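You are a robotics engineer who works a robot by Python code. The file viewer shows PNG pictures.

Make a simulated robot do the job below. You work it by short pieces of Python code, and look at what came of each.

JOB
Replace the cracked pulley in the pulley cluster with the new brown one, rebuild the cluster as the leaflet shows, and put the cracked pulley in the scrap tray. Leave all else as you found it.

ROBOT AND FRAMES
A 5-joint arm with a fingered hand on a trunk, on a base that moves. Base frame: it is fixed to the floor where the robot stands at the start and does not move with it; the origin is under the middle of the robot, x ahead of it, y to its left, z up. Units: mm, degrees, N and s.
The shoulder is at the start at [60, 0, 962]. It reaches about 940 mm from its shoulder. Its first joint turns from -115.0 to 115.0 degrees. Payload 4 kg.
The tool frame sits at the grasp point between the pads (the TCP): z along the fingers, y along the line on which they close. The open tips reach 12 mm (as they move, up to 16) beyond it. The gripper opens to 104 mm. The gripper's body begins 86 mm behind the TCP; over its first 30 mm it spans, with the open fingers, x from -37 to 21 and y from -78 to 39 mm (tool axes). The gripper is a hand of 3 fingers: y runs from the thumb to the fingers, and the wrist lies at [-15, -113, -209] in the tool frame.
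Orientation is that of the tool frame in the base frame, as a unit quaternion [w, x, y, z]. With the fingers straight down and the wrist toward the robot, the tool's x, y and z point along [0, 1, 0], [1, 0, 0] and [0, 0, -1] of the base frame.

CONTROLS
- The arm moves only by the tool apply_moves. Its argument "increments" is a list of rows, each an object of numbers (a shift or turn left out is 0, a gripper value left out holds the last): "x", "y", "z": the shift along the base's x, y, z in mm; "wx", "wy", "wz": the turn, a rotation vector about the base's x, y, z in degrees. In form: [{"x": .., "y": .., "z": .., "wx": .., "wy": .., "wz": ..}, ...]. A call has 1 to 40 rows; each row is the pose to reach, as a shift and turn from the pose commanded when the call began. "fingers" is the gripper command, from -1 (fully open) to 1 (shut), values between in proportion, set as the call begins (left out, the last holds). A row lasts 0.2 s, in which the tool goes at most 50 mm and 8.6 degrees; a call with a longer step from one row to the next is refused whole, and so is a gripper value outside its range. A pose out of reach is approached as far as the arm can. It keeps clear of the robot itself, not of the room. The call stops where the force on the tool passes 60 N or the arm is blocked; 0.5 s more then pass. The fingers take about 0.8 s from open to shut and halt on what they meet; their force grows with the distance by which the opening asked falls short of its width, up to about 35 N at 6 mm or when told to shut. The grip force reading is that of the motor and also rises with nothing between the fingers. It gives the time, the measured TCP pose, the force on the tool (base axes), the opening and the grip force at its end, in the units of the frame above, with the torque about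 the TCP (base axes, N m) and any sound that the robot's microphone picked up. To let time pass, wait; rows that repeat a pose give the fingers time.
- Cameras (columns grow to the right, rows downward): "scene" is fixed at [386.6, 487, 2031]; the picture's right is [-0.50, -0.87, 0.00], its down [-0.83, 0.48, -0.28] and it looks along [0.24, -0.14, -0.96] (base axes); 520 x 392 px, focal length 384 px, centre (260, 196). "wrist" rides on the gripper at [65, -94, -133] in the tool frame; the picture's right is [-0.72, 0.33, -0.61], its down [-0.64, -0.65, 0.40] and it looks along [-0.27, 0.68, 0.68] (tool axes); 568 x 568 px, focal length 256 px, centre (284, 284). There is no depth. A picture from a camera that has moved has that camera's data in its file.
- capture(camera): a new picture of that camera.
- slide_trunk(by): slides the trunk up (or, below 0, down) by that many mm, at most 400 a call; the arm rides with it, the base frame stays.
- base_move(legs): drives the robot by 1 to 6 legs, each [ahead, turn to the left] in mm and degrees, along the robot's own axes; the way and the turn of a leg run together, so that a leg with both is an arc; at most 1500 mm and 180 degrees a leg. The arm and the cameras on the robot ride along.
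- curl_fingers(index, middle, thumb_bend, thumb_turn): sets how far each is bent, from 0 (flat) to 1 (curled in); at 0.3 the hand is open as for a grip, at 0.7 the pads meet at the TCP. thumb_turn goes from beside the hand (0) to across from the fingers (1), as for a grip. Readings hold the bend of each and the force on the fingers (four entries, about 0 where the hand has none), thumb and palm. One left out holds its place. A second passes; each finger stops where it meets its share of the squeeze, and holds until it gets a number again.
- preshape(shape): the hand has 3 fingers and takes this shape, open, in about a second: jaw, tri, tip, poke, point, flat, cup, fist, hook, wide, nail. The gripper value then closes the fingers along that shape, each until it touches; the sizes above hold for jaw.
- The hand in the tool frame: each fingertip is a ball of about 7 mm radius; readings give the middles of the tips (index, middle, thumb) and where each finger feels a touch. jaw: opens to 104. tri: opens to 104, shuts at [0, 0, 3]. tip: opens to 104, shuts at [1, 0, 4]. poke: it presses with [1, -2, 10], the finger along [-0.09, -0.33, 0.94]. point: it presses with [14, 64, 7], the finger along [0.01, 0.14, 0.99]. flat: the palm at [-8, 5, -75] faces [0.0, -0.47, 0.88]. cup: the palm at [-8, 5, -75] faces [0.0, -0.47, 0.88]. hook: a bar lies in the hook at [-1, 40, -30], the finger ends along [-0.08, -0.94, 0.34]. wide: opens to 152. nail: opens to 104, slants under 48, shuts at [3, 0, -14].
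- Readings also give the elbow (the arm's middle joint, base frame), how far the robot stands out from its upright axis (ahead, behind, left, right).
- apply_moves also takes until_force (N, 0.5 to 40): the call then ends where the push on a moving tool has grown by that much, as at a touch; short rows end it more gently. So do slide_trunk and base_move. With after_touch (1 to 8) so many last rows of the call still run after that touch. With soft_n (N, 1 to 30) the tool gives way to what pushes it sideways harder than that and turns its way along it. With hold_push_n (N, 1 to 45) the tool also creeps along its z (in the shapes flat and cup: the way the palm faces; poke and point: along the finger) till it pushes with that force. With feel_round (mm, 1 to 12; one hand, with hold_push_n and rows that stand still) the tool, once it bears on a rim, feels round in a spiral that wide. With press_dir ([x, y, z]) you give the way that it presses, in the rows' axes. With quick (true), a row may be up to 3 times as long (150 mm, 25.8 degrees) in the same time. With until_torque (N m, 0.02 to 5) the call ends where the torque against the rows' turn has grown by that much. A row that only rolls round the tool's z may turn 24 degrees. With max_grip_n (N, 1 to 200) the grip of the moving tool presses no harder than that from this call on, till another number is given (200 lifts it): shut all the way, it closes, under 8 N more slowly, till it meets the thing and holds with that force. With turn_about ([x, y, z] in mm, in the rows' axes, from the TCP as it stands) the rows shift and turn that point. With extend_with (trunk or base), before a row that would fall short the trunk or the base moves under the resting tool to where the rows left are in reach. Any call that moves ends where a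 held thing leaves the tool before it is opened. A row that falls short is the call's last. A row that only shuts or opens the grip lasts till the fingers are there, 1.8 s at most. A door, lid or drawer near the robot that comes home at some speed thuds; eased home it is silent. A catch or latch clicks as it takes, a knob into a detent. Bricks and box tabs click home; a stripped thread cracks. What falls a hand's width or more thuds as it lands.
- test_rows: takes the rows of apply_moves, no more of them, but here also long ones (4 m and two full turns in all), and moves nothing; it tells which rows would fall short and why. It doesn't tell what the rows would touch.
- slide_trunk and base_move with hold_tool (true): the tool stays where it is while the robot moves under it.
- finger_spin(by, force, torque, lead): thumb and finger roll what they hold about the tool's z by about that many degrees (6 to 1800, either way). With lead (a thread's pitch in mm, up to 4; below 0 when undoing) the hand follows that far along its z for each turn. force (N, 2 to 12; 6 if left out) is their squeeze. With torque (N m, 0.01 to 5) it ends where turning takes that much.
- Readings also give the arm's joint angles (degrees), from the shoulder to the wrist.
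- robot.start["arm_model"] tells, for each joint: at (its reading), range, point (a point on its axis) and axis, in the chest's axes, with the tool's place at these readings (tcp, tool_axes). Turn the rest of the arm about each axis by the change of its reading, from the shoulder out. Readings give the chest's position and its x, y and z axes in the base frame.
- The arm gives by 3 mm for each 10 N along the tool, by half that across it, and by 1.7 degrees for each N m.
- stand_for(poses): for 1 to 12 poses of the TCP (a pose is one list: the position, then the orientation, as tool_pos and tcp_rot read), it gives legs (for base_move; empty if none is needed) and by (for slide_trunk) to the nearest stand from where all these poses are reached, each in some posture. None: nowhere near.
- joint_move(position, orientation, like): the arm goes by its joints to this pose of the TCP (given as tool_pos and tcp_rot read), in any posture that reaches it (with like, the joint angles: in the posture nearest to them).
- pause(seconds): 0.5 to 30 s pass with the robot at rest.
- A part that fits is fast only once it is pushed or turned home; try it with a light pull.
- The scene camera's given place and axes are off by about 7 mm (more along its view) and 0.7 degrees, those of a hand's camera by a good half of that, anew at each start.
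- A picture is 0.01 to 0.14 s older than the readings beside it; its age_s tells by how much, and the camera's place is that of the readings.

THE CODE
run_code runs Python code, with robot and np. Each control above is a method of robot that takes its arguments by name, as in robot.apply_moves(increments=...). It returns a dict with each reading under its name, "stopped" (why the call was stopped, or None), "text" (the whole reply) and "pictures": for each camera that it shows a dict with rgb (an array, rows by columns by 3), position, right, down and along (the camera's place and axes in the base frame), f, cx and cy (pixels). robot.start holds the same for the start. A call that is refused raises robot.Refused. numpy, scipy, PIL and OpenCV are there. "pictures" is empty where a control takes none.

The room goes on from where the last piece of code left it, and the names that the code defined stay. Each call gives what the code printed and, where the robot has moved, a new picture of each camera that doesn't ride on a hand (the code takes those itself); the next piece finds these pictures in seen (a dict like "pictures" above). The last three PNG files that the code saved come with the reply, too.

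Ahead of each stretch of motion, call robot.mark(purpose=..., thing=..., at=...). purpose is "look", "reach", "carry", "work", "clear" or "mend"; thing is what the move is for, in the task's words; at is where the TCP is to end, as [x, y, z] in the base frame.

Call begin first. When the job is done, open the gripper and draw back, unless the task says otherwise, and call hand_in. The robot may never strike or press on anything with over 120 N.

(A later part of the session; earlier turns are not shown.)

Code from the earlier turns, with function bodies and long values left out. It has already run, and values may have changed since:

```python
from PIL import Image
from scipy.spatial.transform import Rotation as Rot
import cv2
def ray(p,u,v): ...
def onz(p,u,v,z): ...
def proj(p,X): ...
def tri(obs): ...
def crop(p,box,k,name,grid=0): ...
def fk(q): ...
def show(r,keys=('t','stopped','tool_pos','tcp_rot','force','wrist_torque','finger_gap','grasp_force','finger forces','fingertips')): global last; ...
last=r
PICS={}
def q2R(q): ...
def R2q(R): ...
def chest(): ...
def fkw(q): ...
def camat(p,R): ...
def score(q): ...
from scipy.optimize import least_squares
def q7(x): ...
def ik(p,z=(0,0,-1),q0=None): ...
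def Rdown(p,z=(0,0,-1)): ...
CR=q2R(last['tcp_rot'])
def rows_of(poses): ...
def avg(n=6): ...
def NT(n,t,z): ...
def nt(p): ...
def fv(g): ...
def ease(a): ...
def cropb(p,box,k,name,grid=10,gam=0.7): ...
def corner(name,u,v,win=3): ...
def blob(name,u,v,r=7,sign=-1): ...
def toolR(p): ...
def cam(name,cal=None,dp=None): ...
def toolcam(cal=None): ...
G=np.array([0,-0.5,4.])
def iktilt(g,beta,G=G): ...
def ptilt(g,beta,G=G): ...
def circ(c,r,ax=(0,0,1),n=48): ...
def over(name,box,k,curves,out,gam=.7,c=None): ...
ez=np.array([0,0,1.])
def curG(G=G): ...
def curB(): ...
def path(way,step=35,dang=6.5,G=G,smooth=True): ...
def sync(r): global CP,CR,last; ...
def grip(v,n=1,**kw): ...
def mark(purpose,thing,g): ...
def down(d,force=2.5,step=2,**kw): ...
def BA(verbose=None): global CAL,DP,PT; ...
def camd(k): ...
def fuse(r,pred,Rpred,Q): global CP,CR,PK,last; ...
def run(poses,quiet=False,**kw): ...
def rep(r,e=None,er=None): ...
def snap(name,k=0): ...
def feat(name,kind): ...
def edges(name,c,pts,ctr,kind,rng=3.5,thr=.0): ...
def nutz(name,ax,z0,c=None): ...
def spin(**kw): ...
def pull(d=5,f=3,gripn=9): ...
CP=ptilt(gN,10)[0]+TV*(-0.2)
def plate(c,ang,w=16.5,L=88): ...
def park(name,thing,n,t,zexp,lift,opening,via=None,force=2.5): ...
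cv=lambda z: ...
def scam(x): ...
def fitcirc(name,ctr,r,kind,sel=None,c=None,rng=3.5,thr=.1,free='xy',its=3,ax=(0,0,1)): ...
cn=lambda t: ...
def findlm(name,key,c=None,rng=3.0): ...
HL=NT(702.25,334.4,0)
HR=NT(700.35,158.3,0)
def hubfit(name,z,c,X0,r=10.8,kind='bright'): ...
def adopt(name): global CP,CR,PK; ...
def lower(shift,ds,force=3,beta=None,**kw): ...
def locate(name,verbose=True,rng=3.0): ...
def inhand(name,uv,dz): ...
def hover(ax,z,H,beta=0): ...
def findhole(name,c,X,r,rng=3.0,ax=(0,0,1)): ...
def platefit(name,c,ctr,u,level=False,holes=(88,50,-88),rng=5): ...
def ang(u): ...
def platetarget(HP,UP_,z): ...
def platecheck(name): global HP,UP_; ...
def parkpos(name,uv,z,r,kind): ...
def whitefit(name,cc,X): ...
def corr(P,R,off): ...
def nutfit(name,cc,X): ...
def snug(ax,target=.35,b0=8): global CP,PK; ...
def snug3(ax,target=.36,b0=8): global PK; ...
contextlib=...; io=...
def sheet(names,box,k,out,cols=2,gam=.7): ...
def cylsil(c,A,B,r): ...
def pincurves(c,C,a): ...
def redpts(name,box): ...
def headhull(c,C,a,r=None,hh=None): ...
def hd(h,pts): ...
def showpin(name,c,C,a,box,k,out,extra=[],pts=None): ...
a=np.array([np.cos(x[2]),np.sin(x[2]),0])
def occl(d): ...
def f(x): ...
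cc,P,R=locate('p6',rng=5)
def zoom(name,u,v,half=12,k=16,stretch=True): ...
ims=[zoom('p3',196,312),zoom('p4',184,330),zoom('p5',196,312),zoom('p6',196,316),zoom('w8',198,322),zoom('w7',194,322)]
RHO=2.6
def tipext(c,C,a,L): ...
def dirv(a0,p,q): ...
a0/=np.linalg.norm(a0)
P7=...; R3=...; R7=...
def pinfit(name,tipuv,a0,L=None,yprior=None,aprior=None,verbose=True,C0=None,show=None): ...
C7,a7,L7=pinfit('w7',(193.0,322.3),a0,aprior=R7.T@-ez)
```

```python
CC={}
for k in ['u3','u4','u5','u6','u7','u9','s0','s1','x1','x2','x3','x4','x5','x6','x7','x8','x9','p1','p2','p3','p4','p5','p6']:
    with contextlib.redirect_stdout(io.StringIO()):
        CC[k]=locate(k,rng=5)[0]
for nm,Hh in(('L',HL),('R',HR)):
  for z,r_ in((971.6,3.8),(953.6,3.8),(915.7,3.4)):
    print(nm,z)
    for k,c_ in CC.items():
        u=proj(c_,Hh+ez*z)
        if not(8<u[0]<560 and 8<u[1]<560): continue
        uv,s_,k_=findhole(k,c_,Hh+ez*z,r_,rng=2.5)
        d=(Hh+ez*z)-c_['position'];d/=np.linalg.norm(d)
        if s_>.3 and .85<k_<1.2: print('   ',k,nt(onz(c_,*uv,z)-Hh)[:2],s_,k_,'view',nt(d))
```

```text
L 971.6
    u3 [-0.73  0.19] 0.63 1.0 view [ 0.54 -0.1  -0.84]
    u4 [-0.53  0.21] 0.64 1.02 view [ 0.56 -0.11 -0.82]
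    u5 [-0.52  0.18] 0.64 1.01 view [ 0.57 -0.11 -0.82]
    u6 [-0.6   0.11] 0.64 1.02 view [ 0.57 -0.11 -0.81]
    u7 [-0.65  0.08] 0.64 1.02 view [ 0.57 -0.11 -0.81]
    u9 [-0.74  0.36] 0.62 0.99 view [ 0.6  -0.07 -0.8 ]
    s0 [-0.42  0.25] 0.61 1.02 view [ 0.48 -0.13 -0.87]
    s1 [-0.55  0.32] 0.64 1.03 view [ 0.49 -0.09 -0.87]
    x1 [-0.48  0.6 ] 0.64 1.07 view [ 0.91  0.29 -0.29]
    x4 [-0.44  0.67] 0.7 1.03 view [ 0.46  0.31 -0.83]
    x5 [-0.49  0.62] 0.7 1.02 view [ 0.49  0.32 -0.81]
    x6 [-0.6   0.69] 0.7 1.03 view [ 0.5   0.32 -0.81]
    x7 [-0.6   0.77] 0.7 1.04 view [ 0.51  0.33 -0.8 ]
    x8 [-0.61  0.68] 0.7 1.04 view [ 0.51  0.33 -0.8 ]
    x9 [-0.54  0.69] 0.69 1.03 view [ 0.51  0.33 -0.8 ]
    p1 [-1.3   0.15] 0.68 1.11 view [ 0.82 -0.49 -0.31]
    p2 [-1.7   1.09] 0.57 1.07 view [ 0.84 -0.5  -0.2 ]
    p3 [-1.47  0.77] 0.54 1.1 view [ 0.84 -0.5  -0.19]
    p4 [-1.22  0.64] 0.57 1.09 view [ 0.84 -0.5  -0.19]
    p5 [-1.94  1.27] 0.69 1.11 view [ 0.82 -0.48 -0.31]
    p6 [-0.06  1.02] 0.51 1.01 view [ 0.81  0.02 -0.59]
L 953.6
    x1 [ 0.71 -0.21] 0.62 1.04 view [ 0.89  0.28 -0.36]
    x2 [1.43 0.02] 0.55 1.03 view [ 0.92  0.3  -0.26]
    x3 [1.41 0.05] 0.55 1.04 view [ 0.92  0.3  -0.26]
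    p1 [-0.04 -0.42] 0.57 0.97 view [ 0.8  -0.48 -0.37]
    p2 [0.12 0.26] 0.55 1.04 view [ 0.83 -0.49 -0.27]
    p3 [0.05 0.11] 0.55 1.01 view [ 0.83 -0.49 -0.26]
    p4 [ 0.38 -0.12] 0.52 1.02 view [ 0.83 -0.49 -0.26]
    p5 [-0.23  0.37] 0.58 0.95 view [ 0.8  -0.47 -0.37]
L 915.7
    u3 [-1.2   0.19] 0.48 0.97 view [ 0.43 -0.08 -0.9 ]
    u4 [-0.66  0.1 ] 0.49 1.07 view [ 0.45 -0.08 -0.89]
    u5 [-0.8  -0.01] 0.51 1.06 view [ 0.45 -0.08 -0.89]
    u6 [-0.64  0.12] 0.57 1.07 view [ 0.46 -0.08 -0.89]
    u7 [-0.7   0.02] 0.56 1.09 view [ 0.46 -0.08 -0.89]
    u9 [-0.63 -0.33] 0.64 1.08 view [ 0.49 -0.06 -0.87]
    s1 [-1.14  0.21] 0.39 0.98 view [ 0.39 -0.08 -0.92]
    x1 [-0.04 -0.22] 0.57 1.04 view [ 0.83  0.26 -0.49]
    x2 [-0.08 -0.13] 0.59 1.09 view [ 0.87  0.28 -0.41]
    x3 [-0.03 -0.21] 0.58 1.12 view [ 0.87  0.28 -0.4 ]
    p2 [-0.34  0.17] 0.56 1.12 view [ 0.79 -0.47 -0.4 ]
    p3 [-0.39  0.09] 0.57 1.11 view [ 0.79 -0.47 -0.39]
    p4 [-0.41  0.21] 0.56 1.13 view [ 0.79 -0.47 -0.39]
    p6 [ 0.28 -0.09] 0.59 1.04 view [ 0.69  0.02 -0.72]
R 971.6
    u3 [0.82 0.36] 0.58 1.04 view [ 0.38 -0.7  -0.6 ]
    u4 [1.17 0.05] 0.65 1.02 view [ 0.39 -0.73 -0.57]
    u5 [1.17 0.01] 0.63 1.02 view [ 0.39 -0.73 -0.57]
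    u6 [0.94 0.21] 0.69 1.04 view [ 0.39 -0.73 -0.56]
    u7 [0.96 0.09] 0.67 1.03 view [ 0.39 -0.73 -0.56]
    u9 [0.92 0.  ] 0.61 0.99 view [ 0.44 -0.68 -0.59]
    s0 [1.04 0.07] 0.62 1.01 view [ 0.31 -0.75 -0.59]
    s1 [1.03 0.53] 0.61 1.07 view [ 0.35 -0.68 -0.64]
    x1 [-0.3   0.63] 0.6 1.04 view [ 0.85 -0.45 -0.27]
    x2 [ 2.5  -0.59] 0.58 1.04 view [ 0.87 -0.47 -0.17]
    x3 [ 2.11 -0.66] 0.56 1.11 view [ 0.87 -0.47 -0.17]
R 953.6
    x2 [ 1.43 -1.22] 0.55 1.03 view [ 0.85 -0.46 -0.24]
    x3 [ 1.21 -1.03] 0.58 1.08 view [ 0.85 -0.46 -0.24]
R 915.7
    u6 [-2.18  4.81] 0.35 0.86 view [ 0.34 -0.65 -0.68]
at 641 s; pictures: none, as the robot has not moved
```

```python
PL=72.3
def x5(q): return np.array(q)[[0,1,3,5,6]]
def pinpose(X,Xt,at,dw=None):
    dw=-ez if dw is None else dw/np.linalg.norm(dw)
    def f(x):
        P_,R_=fkw(q7(x));return np.r_[P_+R_@Xt-X,(R_@at-dw)*300]
    o=least_squares(f,x5(last['joint angles']))
    if o.cost>.01: print('IK res',o.cost)
    R_=fkw(q7(o.x))[1];return X-R_@Xt,R_
Ct,at,_=pinfit('p6',(191.6,315.8),a0,L=PL,yprior=-.7)
Tt=Ct+at*PL
print('head',nt(P+R@Ct),'tip',nt(P+R@Tt))
off=(P+R@Tt)-(CP+CR@Tt);print('off',nt(off))
TOPL=HL+NT(-.4,.55,0)
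goal=TOPL+ez*974.5
Pn,Rn=pinpose(goal-off*.6,Tt,at)
print(nt(Pn+Rn@G),np.degrees(Rot.from_matrix(Rn@CR.T).as_rotvec()))
mark('carry','left red pin',Pn+Rn@G)
Pm,Rm=pinpose(goal-off*.6+ez*2.5,Tt,at)
r=run([(Pm,Rm),(Pn,Rn)],until_force=2)
snap('p7',0)
cc,P,R=locate('p7',rng=5)
over('p7',(150,280,310,370),7,[circ(TOPL+ez*971.6,3.8)],'a.png',c=cc)
Image.fromarray(zoom('p7',194,316,14,24)).save('b.png')
```

```text
p6 C [-0.77 -0.7   5.57] a [0.707, -0.026, 0.707] L,r,hh [72.3   8.64 11.03] cost 5.9 128
head [ 705.    332.25 1050.42] tip [704.71 330.12 978.15]
off [ 1.27 -0.89 -0.86]
[ 699.8   336.55 1047.89] [ 1.68  0.26 -0.83]
t=641.5 stop=None G=[ 700.17  336.31 1047.73] F=[ 0.57  0.14 -0.7 ] T=[0.02 0.02 0.02] gap=12.1 grip=11.1 ff=[9.7, 0.1, 0.0, 0.1, 9.6, 0.0] tips=[[-1.0, 13.1, 4.2], [-7.2, -2.8, -59.2], [-0.7, -13.3, 2.3]] innov=[ 1.73 -1.09 -0.73]
     {'touch': [[-0.3, 9.4, 5.0], None, [-1.3, -9.4, 4.7]]}
p7 ['ps_nl', 'ps_fl', 'holeB', 'bs_nl'] dp [ 1.11 -0.1   0.35] [ 0.07  0.   -0.08] maxres 0.11 G [ 701.29  336.01 1048.14]
at 642 s; pictures: scene, a.png, b.png
```

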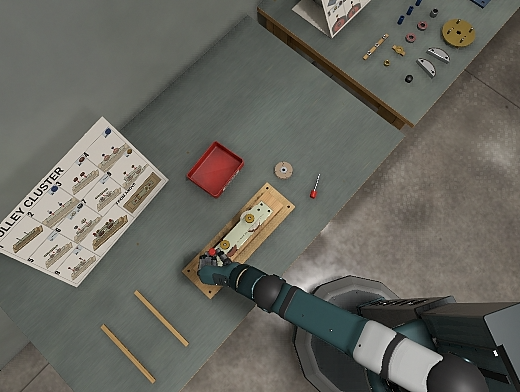

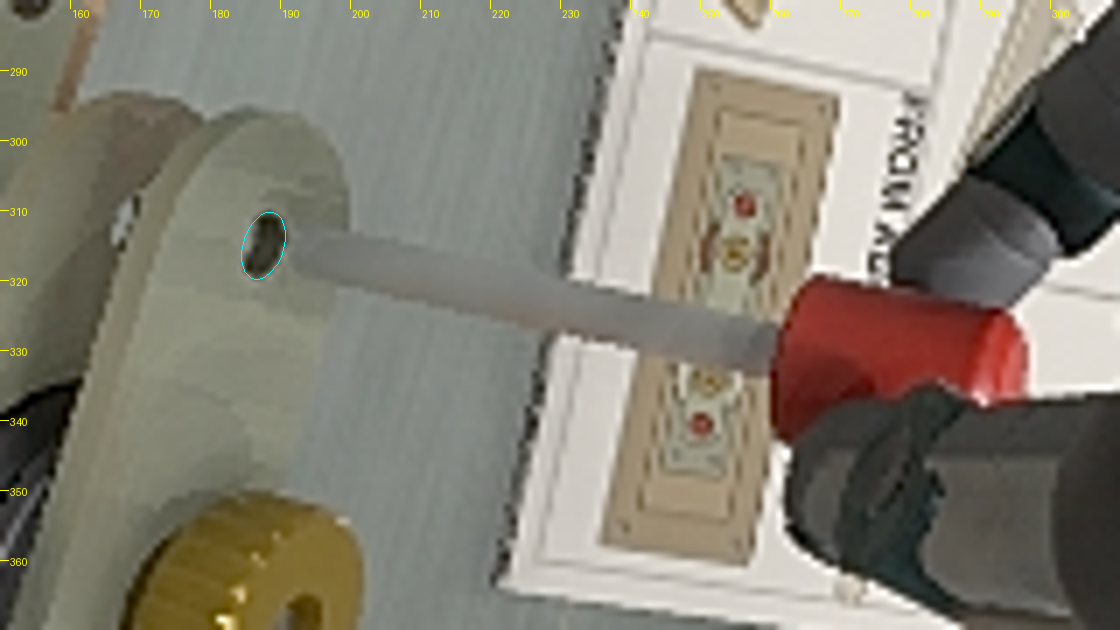

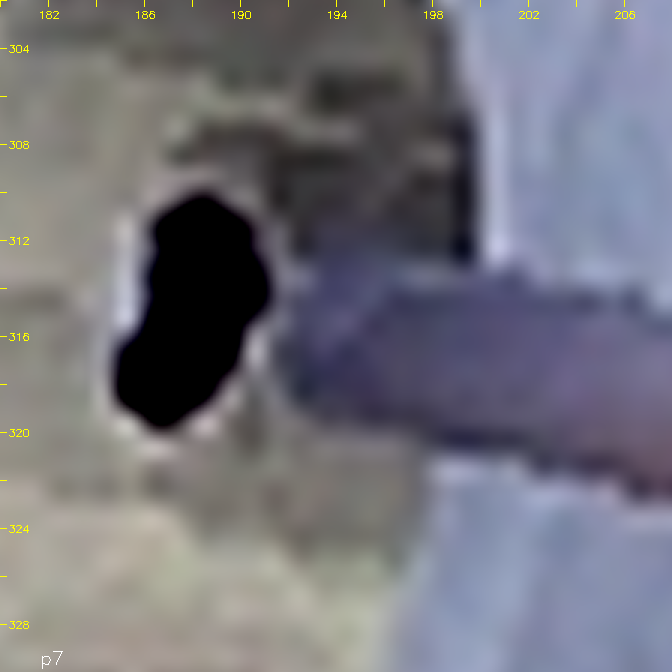

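```python
print('tip',nt(P+R@Tt-TOPL),'head',nt(P+R@Ct-TOPL))
def pindown(sh,ds,force,**kw):
    X0=CP+CR@Tt+sh
    return run([pinpose(X0-ez*d,Tt,at) for d in ds],until_force=force,**kw)
sh=-(P+R@Tt-TOPL)*[1,1,0]*.7
mark('carry','left red pin',curG()+sh-ez*17)
r=pindown(sh,[.5,2,3.5,5,7,9,12,15,17],2)
snap('p8',0)
cc,P,R=locate('p8',rng=5)
print('tip',nt(P+R@Tt-TOPL),'head',nt(P+R@Ct-TOPL))
over('p8',(150,280,310,370),7,[circ(TOPL+ez*971.6,3.8),circ(HL+ez*953.6,3.8)]+cylsil(cc,P+R@Ct,P+R@Tt,3),'a.png',c=cc)
```

```text
tip [  0.68   0.12 975.26] head [   0.73   -0.   1047.56]
t=643.7 stop=None G=[ 699.58  335.88 1030.49] F=[ 0.83 -0.37  0.2 ] T=[ 0.02 -0.01  0.02] gap=12.1 grip=10.9 ff=[9.5, 0.0, 0.1, 0.0, 9.5, 0.0] tips=[[-1.0, 13.1, 4.2], [-7.2, -2.8, -59.2], [-0.7, -13.3, 2.3]] innov=[-0.12 -1.94 -1.17]
     {'touch': [[1.1, 7.6, 4.5], None, [-1.5, -9.5, 4.5]]}
p8 ['ps_nl', 'ps_fl', 'holeB', 'bs_nl'] dp [-0.01  0.2  -0.35] [ 0.06  0.04 -0.06] maxres 0.08 G [ 699.56  335.94 1030.09]
tip [ -1.1    0.06 957.22] head [  -1.     -0.07 1029.52]
at 644 s; pictures: scene, a.png
```

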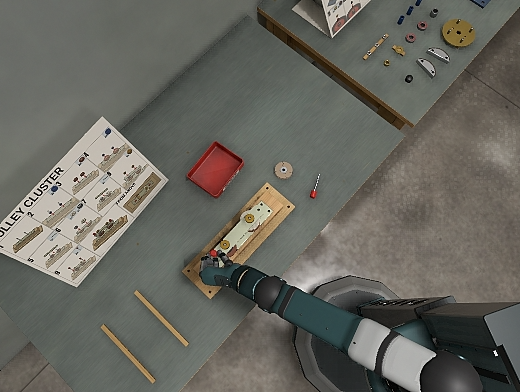

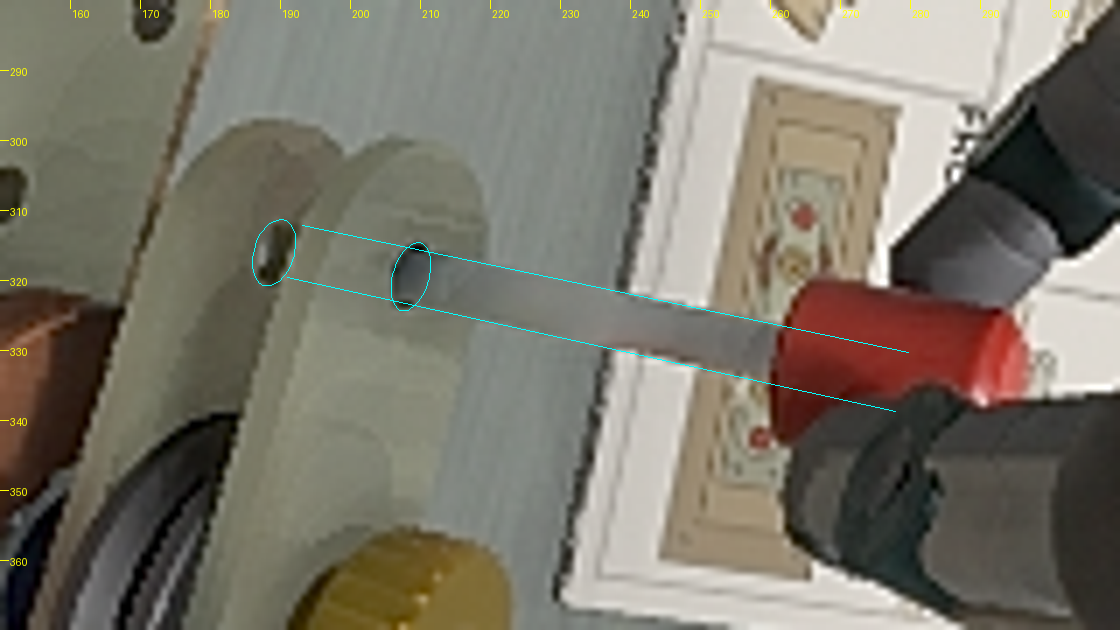

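```python
sh=NT(1.0,-.3,0)
mark('carry','left red pin',curG()+sh-ez*38)
r=pindown(sh,[.5,2,3.5,5,7,10,15,20,25,30,34,37.5],2.5)
snap('p9',0)
cc,P,R=locate('p9',rng=5)
print('tip',nt(P+R@Tt-HL),'head',nt(P+R@Ct-HL))
over('p9',(160,285,310,370),7,[circ(TOPL+ez*971.6,3.8),circ(HL+ez*953.6,3.8),circ(HL+ez*915.7,3.4)],'a.png',c=cc)
Image.fromarray(zoom('p9',194,316,14,24)).save('b.png')
```

```text
t=645.9 stop=stopped in row 9: the force on the tool changed by as much as was aske G=[ 699.66  335.76 1016.98] F=[ 0.29 -0.41 -3.1 ] T=[-0.03 -0.01  0.  ] gap=12.1 grip=10.7 ff=[9.2, 0.0, 0.0, 0.0, 9.3, 0.0] tips=[[-1.0, 13.1, 4.2], [-7.2, -2.8, -59.2], [1.6, -13.3, 3.0]] innov=[-1.96  0.04 23.97]
     {'touch': [[0.2, 8.0, 5.6], None, [-1.2, -8.6, 3.7]]}
p9 ['ps_nl', 'ps_fl', 'holeB', 'bs_nl'] dp [0.33 0.18 0.55] [ 0.04  0.03 -0.03] maxres 0.09 G [ 699.97  335.89 1017.47]
tip [ -1.12   0.47 944.6 ] head [  -0.99    0.43 1016.9 ]
at 646 s; pictures: scene, a.png, b.png
```

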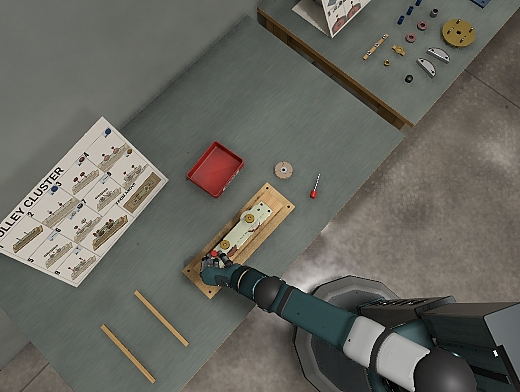

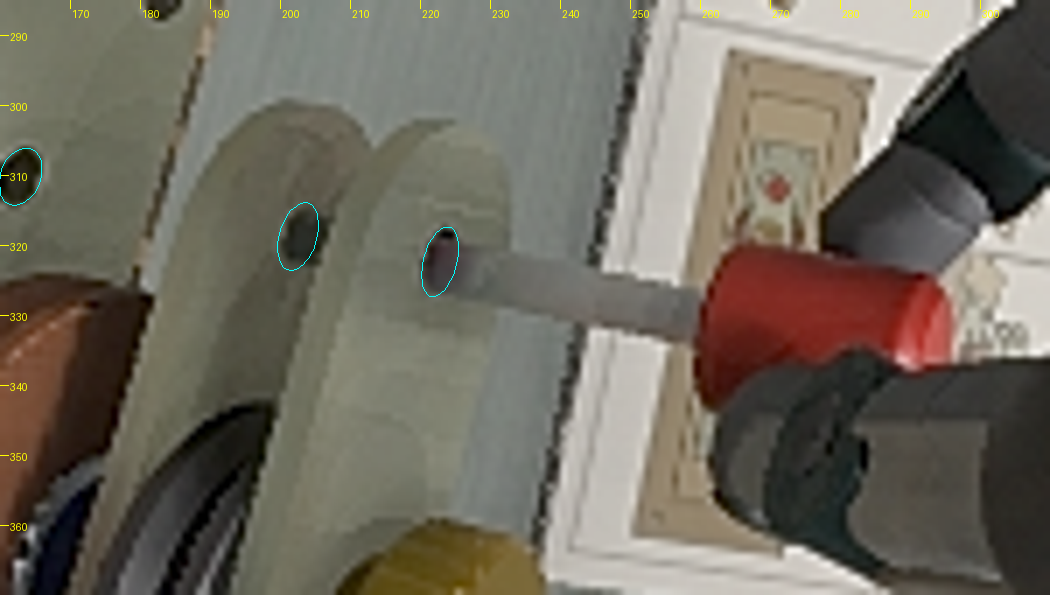

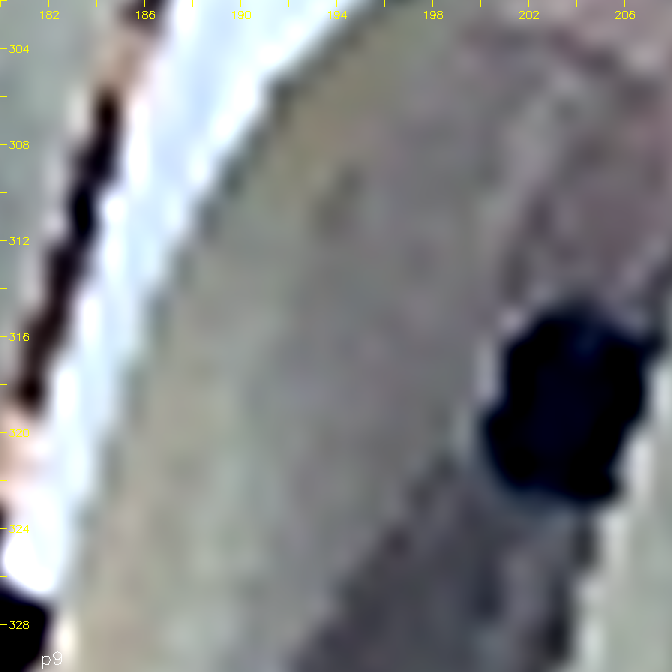

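```python
sh=NT(1.3,-.3,0)
mark('carry','left red pin',curG()+sh-ez*25)
r=pindown(sh,[0.3,2,5,9,13,17,21,24.5],4)
snap('p10',0)
cc,P,R=locate('p10',rng=5)
print('tip',nt(P+R@Tt-HL),'head',nt(P+R@Ct-HL))
over('p10',(160,285,310,370),7,[circ(TOPL+ez*971.6,3.8),circ(HL+ez*953.6,3.8),circ(HL+ez*915.7,3.4)],'a.png',c=cc)
Image.fromarray(zoom('p10',194,316,14,24)).save('b.png')
```

```text
t=647.6 stop=stopped in row 6: the force on the tool changed by as much as was aske G=[ 700.27  335.7  1010.49] F=[-0.04  0.54 -1.9 ] T=[-0.03  0.01  0.02] gap=12.1 grip=11.5 ff=[9.6, 0.1, 0.1, 0.1, 9.6, 0.0] tips=[[-1.0, 13.1, 4.2], [-7.2, -2.8, -59.2], [0.7, -13.8, 3.5]] innov=[ 0.78  0.38 18.08]
     {'touch': [[0.5, 7.9, 4.6], None, [-0.9, -9.3, 4.7]]}
p10 ['ps_nl', 'ps_fl', 'holeB', 'bs_nl'] dp [ 1.42 -0.14  1.43] [ 0.05 -0.   -0.03] maxres 0.07 G [ 701.7   335.52 1011.96]
tip [  0.71   0.1  939.09] head [   0.74    0.06 1011.39]
at 648 s; pictures: scene, a.png, b.png
```

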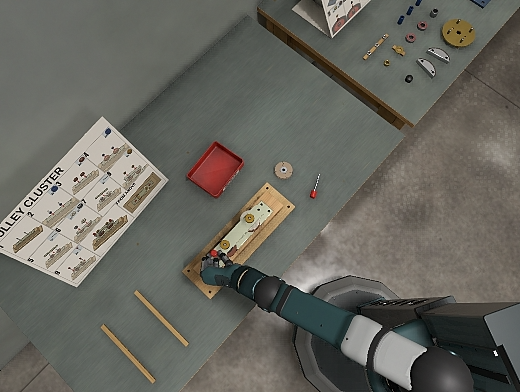

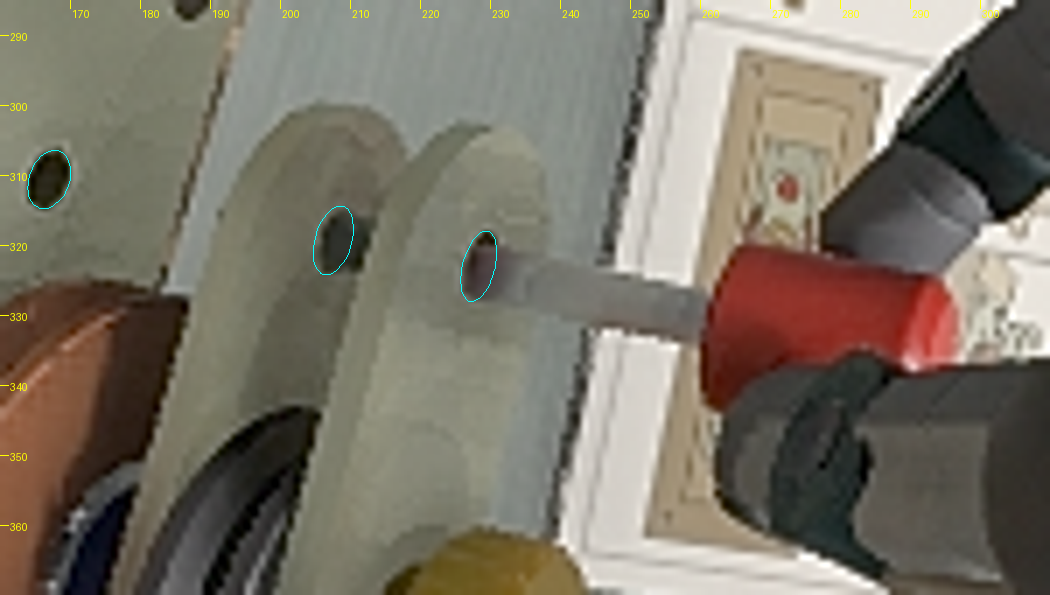

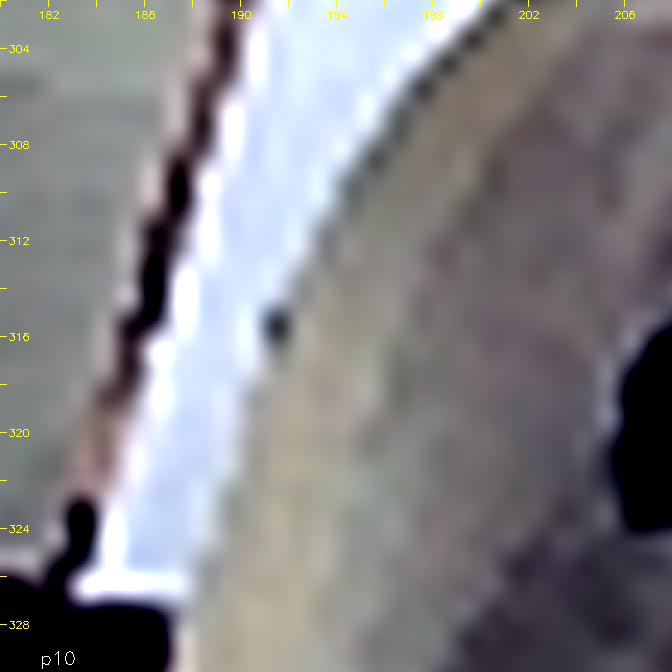

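```python
r=robot.pause(seconds=2);e=fuse(r,CP.copy(),CR.copy(),np.eye(3)*.05);rep(r,e)
print(r['text'][:600])
snap('p11',0);cc,P,R=locate('p11',rng=5)
over('p11',(195,305,245,335),22,[circ(TOPL+ez*971.6,3.8),circ(HL+ez*953.6,3.8)],'a.png',c=cc)
cropb(PICS['p11'],(195,305,245,335),22,'b.png')
```

```text
t=649.6 stop=None G=[ 700.52  335.71 1010.51] F=[-0.38  0.12 -1.  ] T=[-0.03  0.02 -0.04] gap=13.4 grip=11.4 ff=[10.5, 0.0, 0.0, 0.0, 10.6, 0.0] tips=[[0.5, 12.6, 3.3], [-7.2, -2.8, -59.2], [0.7, -13.8, 3.5]] innov=[1.34 0.03 0.07]
     {'mean force': [0.1, 0.2, -0.24], 'touch': [[0.1, 7.7, 3.8], None, [-1.2, -8.8, 4.3]]}
t: 649.6
tool_pos: [565.6, 532.4, 1013.4]
tcp_rot: [0.38, 0.138, 0.914, -0.044]
force: [-0.4, 0.0, -1.0]
mean force: [0.1, 0.2, -0.24]
wrist_torque: [-0.03, 0.01, -0.04]
finger_gap: 13.4
grasp_force: 11.4
shape: tip
bend: [0.66, 1.0, 0.65, 1.0]
finger forces: [10.5, 0.0, 0.0, 0.0, 10.6, 0.0]
fingertips: [[0.5, 12.6, 3.3], [-7.2, -2.8, -59.2], [0.7, -13.8, 3.5]]
touch: [[0.1, 7.7, 3.8], -, [-1.2, -8.8, 4.3]]
joint angles: [46.4, 13.3, 0.0, 119.5, 0.0, -9.4, -57.8]
elbow: [158.5, 308.9, 1380.8]
trunk travel left (down, up): [-575.0, 415.0]
robot x, y, heading: [46.6, 195.1, 77.3]
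stands out: [48
p11 ['ps_nl', 'ps_fl', 'holeB', 'bs_nl'] dp [ 1.08 -0.4   1.39] [ 0.03 -0.02 -0.02] maxres 0.14 G [ 701.62  335.28 1011.97]
at 650 s; pictures: scene, a.png, b.png
```

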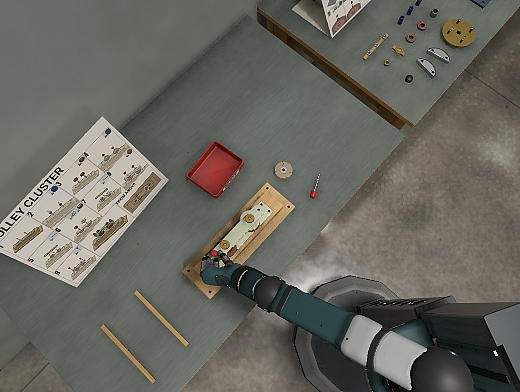

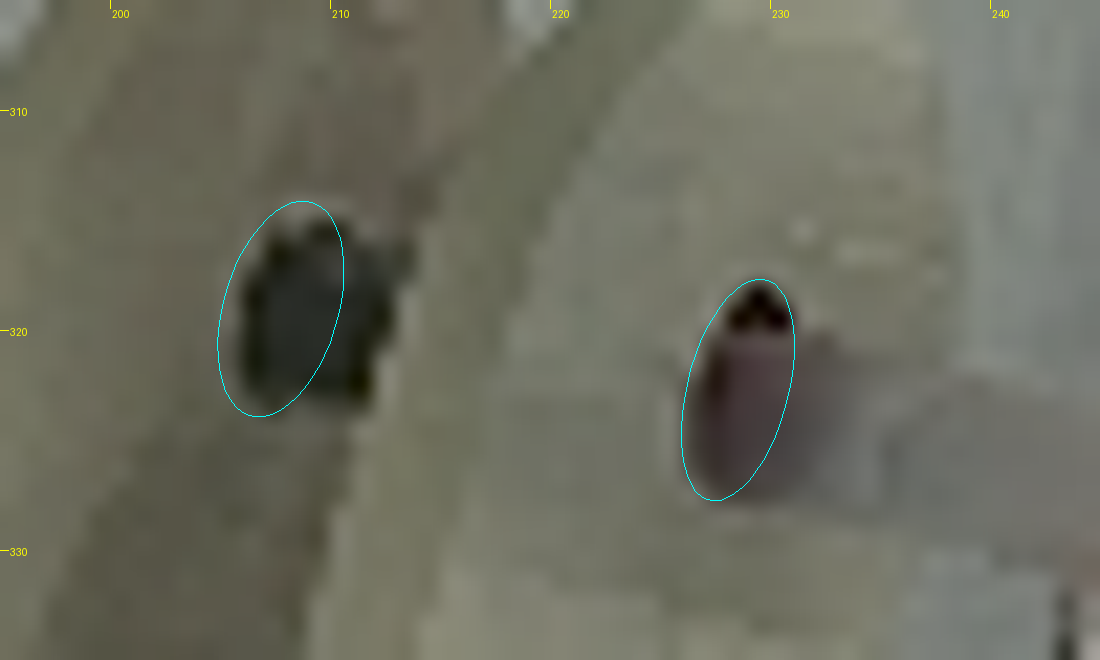

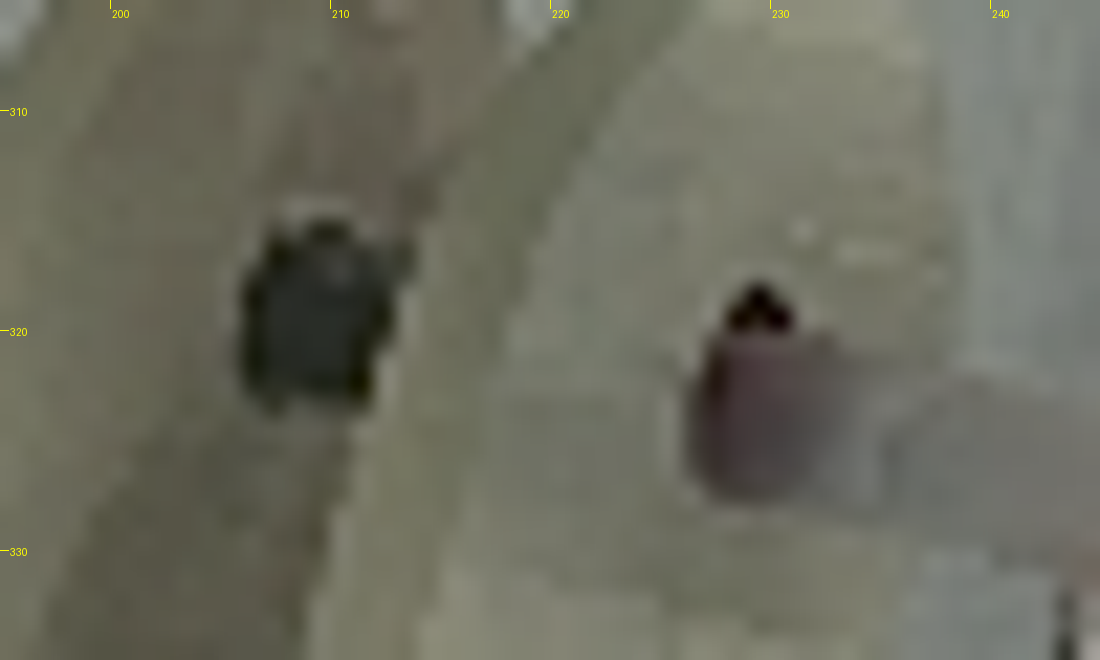

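```python
sh=NT(-.6,.45,0)
mark('carry','left red pin',curG()+sh-ez*19)
r=pindown(sh,[0.3,2.5,6,10,13.5,16.5,19],9)
snap('p12',0)
cc,P,R=locate('p12',rng=5)
print('tip',nt(P+R@Tt-HL),'head',nt(P+R@Ct-HL))
over('p12',(160,285,310,370),7,[circ(HL+ez*915.7,3.4)],'a.png',c=cc)
Image.fromarray(zoom('p12',194,316,14,24)).save('b.png')
```

```text
t=651.1 stop=stopped in row 5: the force on the tool changed by as much as was aske G=[ 700.42  335.66 1007.57] F=[-0.12 -0.7  -1.  ] T=[ 0.02  0.   -0.02] gap=13.7 grip=11.5 ff=[9.7, 0.1, 0.0, 0.0, 9.6, 0.0] tips=[[0.9, 11.9, 3.3], [-7.2, -2.8, -59.2], [-0.2, -15.5, 3.6]] innov=[ 0.52 -1.05 16.06]
     {'touch': [[-0.2, 7.9, 4.0], None, [-0.2, -9.0, 4.8]]}
p12 ['ps_nl', 'ps_fl', 'holeB', 'bs_nl'] dp [1.09 0.18 0.76] [ 0.1  -0.01 -0.05] maxres 0.22 G [ 701.54  335.76 1008.46]
tip [  0.74   0.42 935.59] head [   0.58    0.29 1007.89]
at 651 s; pictures: scene, a.png, b.png
```

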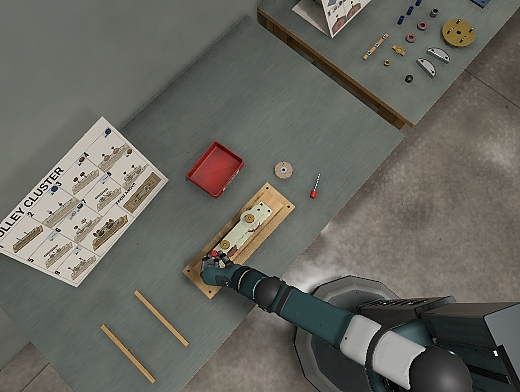

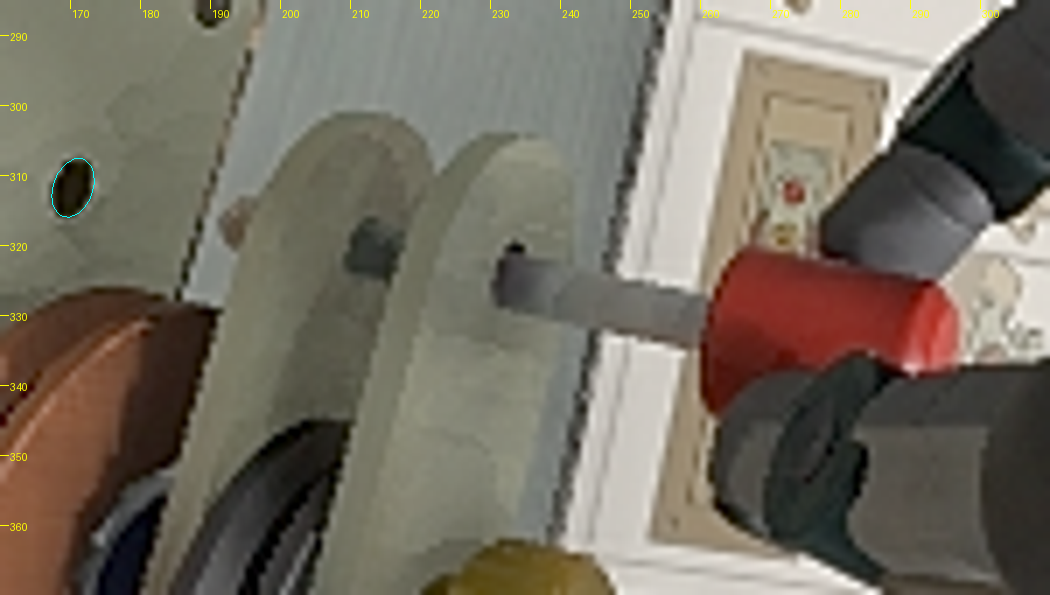

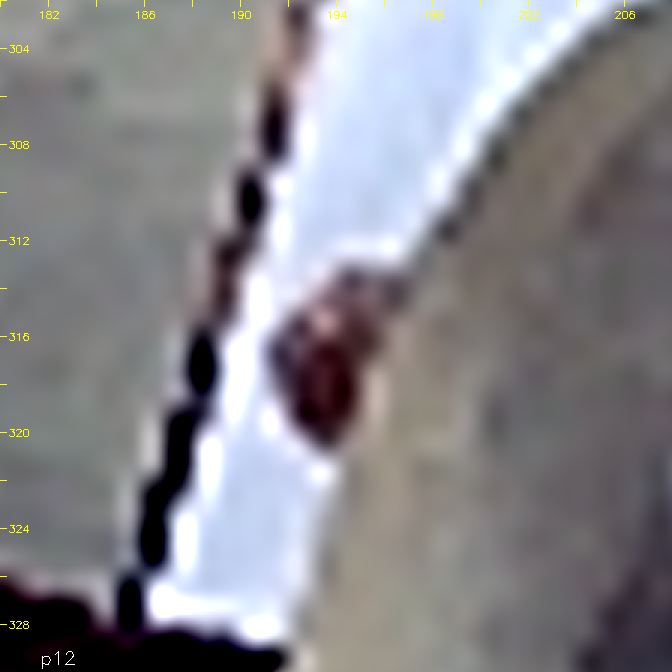

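```python
sh=NT(-1.2,0,0)
mark('work','left red pin',curG()+sh-ez*4)
X0=CP+CR@Tt+sh
r=run([pinpose(X0-ez*d,Tt,at) for d in (.5,2,3.5,3.5,3.5,3.5,3.5)])
print(nt(r['mean force']))
snap('p13',0)
cc,P,R=locate('p13',rng=5)
print('tip',nt(P+R@Tt-HL),'head',nt(P+R@Ct-HL))
over('p13',(160,285,310,370),7,[circ(HL+ez*915.7,3.4)],'a.png',c=cc)
Image.fromarray(zoom('p13',194,316,14,24)).save('b.png')
```

```text
t=652.6 stop=None G=[ 699.23  335.82 1005.62] F=[ 1.75 -0.76  4.  ] T=[-0.02 -0.   -0.02] gap=13.7 grip=11.7 ff=[9.6, 0.1, 0.1, 0.1, 9.7, 0.0] tips=[[0.9, 11.9, 3.3], [-7.2, -2.8, -59.2], [0.0, -13.7, 2.9]] innov=[-0.77  1.04  3.09]
     {'mean force': [0.73, -0.13, 4.85], 'touch': [[0.1, 7.5, 4.1], None, [-0.9, -8.7, 4.1]]}
[ 0.66 -0.34  4.85]
p13 ['ps_nl', 'ps_fl', 'holeB', 'bs_nl'] dp [-0.35  1.16  2.14] [ 0.12  0.02 -0.04] maxres 0.18 G [ 698.9   336.95 1007.81]
tip [ -2.06   1.67 934.94] head [  -2.06    1.49 1007.24]
at 653 s; pictures: scene, a.png, b.png
```

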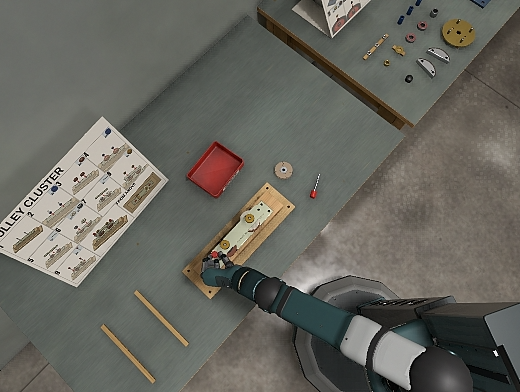

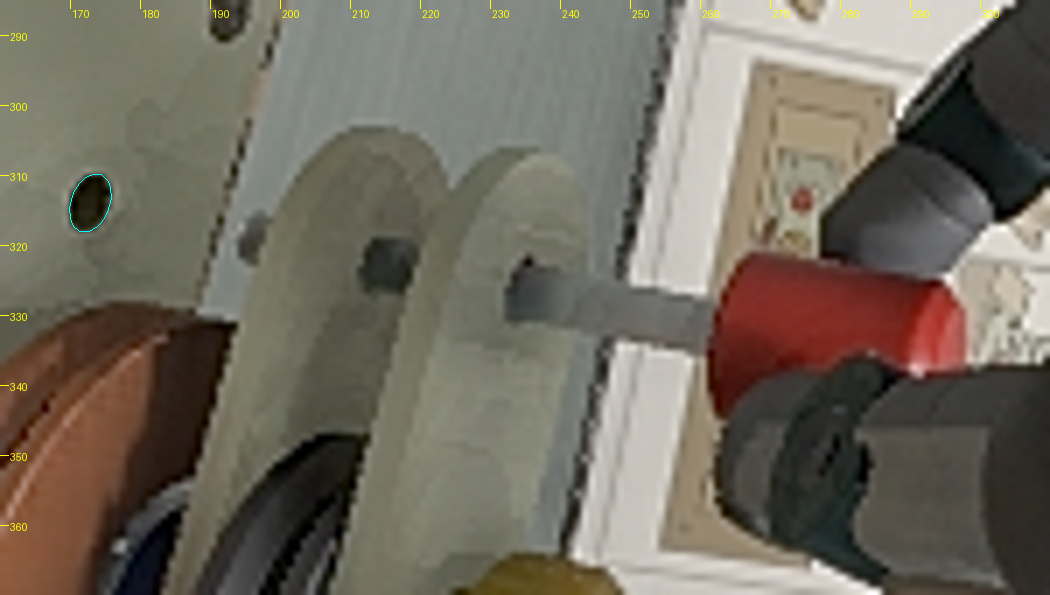

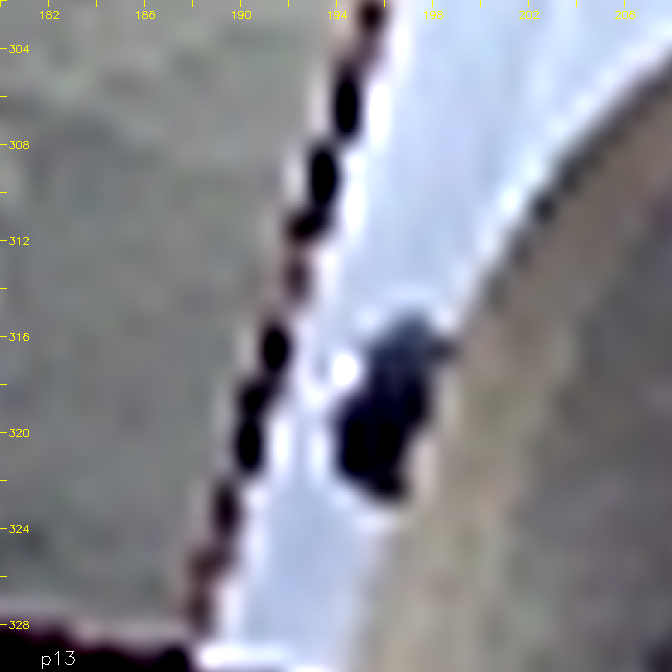

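```python
mark('work','left red pin',curG()+NT(1.6,-1,-18))
X0=CP+CR@Tt
rows=[pinpose(X0+NT(1.8,-1.1,0)*(i+1)/10,Tt,at) for i in range(10)]
r=run(rows,hold_push_n=6,press_dir=[0,0,-1])
print(r['text'][-300:])
snap('p14',0)
cc,P,R=locate('p14',rng=5)
print('tip',nt(P+R@Tt-HL),'head',nt(P+R@Ct-HL))
over('p14',(160,285,310,370),7,[circ(HL+ez*915.7,3.4)],'a.png',c=cc)
Image.fromarray(zoom('p14',194,316,14,24)).save('b.png')
```

```text
t=655.0 stop=None G=[ 700.74  334.83 1006.86] F=[-0.02 -0.41  5.4 ] T=[-0.04  0.02 -0.01] gap=12.5 grip=11.2 ff=[9.6, 0.1, 0.1, 0.0, 9.3, 0.0] tips=[[0.7, 12.0, 4.3], [-7.2, -2.8, -59.2], [0.0, -13.7, 2.9]] innov=[-1.67  0.44  1.24]
     {'touch': [[-0.3, 8.8, 4.9], None, [-0.6, -8.6, 3.9]]}
w a turn about the tool's z of: [0.0, 0.0]
trunk travel left (down, up): [-575.0, 415.0]
robot x, y, heading: [46.6, 195.1, 77.3]
stands out: [490.0, 286.0, 326.0, 449.0]
chest position: [43.6, 193.2, 1061.7]
chest axes: [[0.2191, 0.9757, 0.0003], [-0.9757, 0.2191, -0.0003], [-0.0003, -0.0002, 1.0]]
p14 ['ps_nl', 'ps_fl', 'holeB', 'bs_nl'] dp [0.56 1.36 0.72] [ 0.07  0.01 -0.03] maxres 0.21 G [ 701.3   336.17 1007.61]
tip [  0.43   0.85 934.74] head [   0.34    0.7  1007.04]
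at 655 s; pictures: scene, a.png, b.png
```

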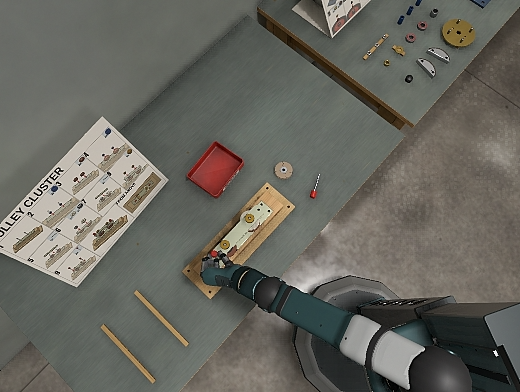

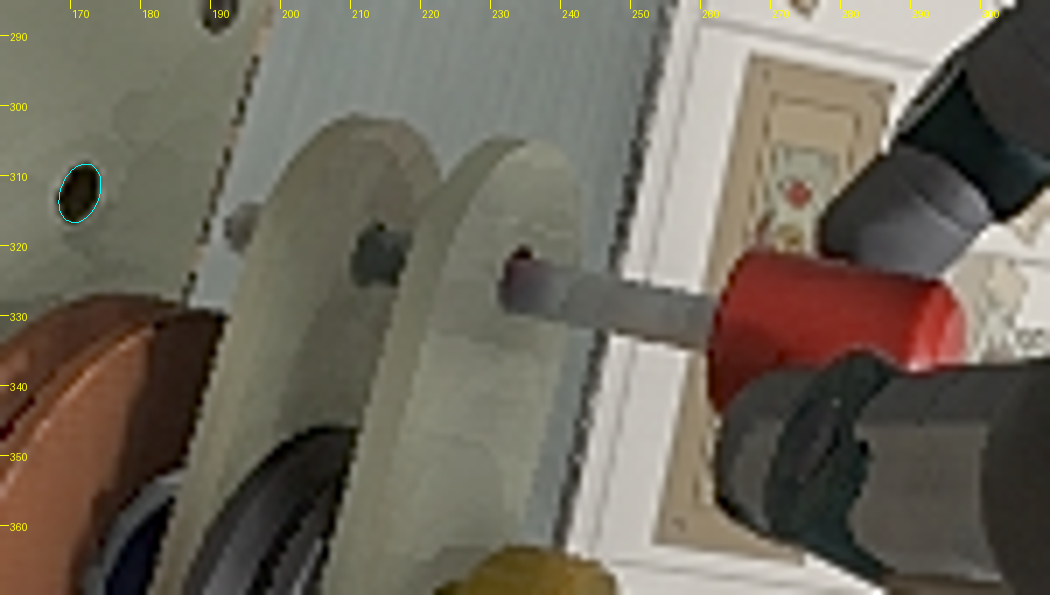

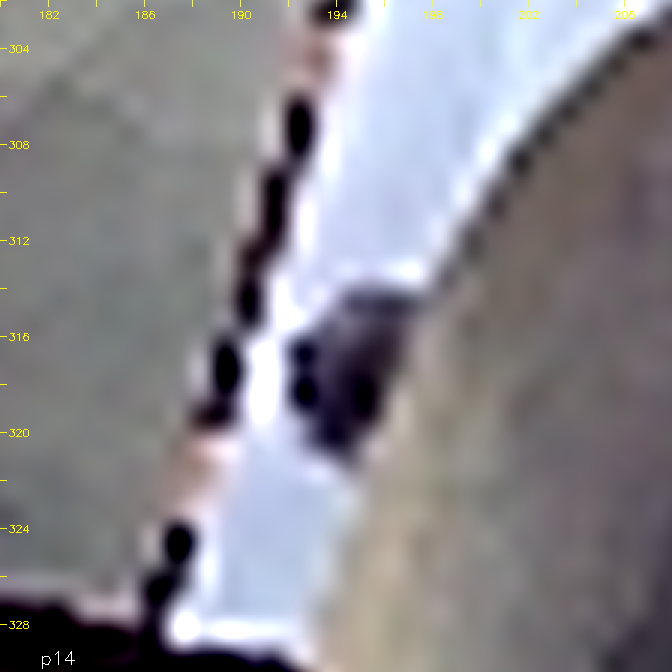

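```python
mark('work','left red pin',curG()-ez*16)
X0=CP+CR@Tt
r=run([pinpose(X0+NT(-.3,-.2,0)-ez*d,Tt,at) for d in (1,2.5,4.5,7,9.5,12,14,16,16,16)],until_force=12,max_grip_n=15,fingers=1)
snap('p15',0)
cc,P,R=locate('p15',rng=5)
print('tip',nt(P+R@Tt-HL),'head',nt(P+R@Ct-HL))
over('p15',(160,285,310,370),7,[circ(HL+ez*915.7,3.4)],'a.png',c=cc)
Image.fromarray(zoom('p15',194,316,14,24)).save('b.png')
```

```text
t=657.2 stop=None G=[700.55 334.86 990.66] F=[-0.84 -0.68  8.4 ] T=[-0.04 -0.02 -0.02] gap=11.1 grip=14.7 ff=[13.4, 0.1, 0.0, 0.1, 13.4, 0.0] tips=[[-0.4, 11.8, 3.7], [-7.2, -2.8, -59.2], [0.0, -13.7, 2.9]] innov=[ 0.18  1.13 -0.4 ]
     {'mean force': [-0.23, 0.3, 8.17], 'touch': [[0.4, 8.0, 5.5], None, [-1.1, -9.3, 3.7]]}
p15 ['ps_nl', 'ps_fl', 'holeB', 'bs_nl'] dp [1.04 0.63 1.55] [ 0.13  0.01 -0.02] maxres 0.2 G [701.62 335.52 992.32]
tip [  0.89   0.22 919.45] head [  0.66   0.05 991.75]
at 657 s; pictures: scene, a.png, b.png
```

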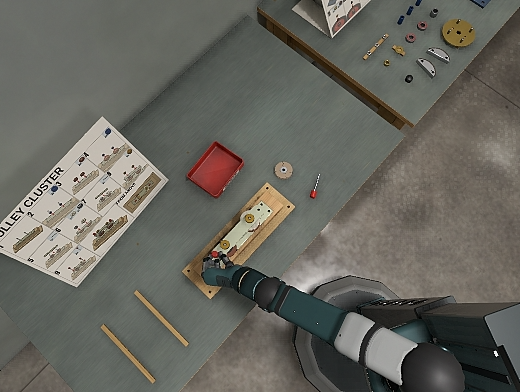

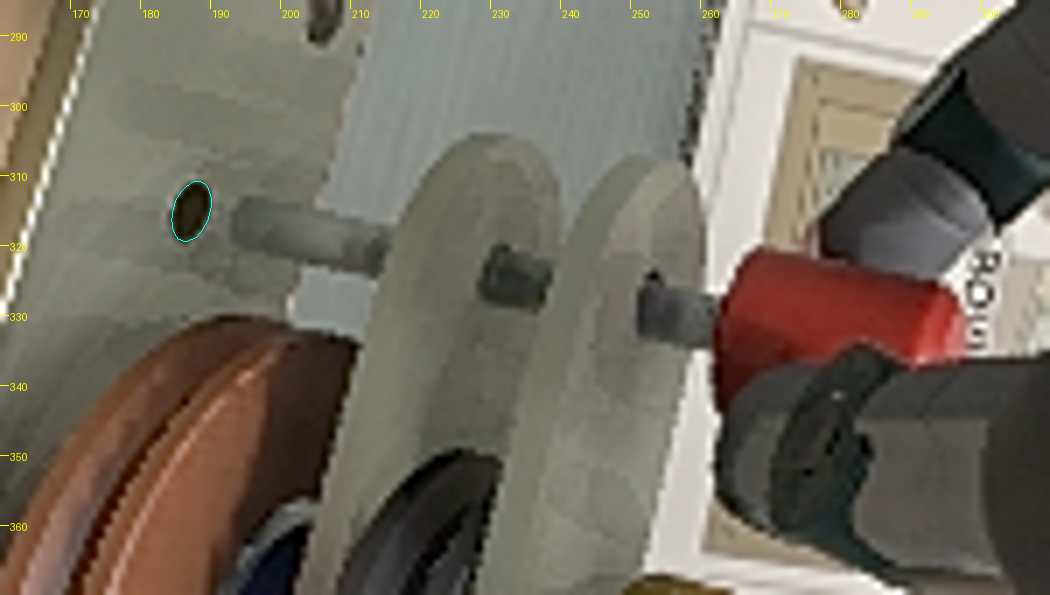

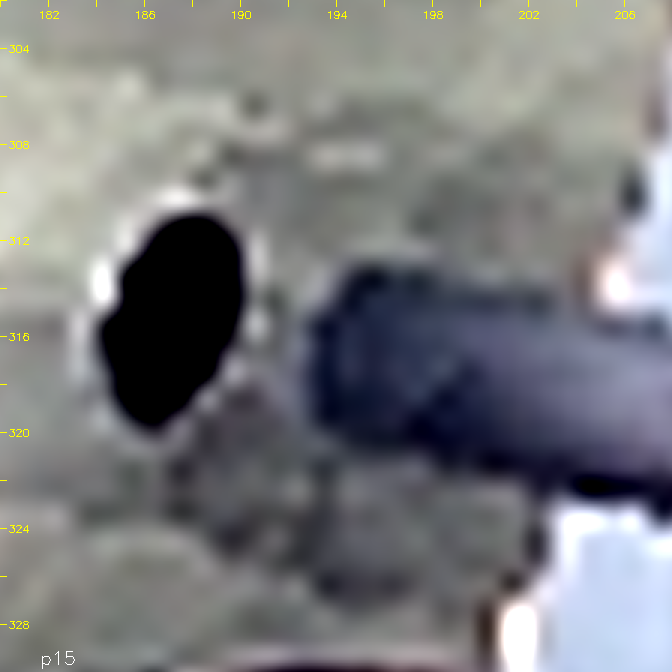

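```python
mark('work','left red pin',curG()-ez*11)
X0=CP+CR@Tt
r=run([pinpose(X0-ez*d,Tt,at) for d in (1.5,3.5,5.5,7.5,9,10,11,12,13,14)],until_force=9)
print(r['text'][-300:])
snap('p16',0)
cc,P,R=locate('p16',rng=5)
print('tip',nt(P+R@Tt-HL),'head',nt(P+R@Ct-HL))
over('p16',(160,285,310,370),7,[circ(HL+ez*915.7,3.4)],'a.png',c=cc)
cropb(PICS['w6'],(160,285,310,370),7,'b.png')
```

```text
t=659.4 stop=None G=[700.7  334.99 978.12] F=[-0.5   1.42 11.2 ] T=[-0.05 -0.05 -0.01] gap=11.0 grip=14.4 ff=[13.4, 0.0, 0.0, 0.1, 14.1, 0.0] tips=[[-0.4, 11.8, 3.7], [-7.2, -2.8, -59.2], [0.0, -13.7, 2.9]] innov=[-0.33  0.71  4.19]
     {'touch': [[0.1, 7.4, 5.2], None, [-0.9, -8.7, 3.2]], 'heard': 'snap'}
ut the tool's z of: [0.0, 0.0]
trunk travel left (down, up): [-575.0, 415.0]
robot x, y, heading: [46.6, 195.1, 77.3]
stands out: [489.0, 286.0, 326.0, 449.0]
chest position: [43.0, 193.4, 1062.7]
chest axes: [[0.2191, 0.9757, 0.0006], [-0.9757, 0.2191, -0.0007], [-0.0008, -0.0005, 1.0]]
heard: snap
p16 ['ps_nl', 'ps_fl', 'bs_nl'] dp [0.85 1.08 2.9 ] [ 0.07 -0.03 -0.01] maxres 0.17 G [701.59 336.1  981.18]
tip [  0.83   0.78 908.32] head [  0.63   0.63 980.62]
at 659 s; pictures: scene, a.png, b.png
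```

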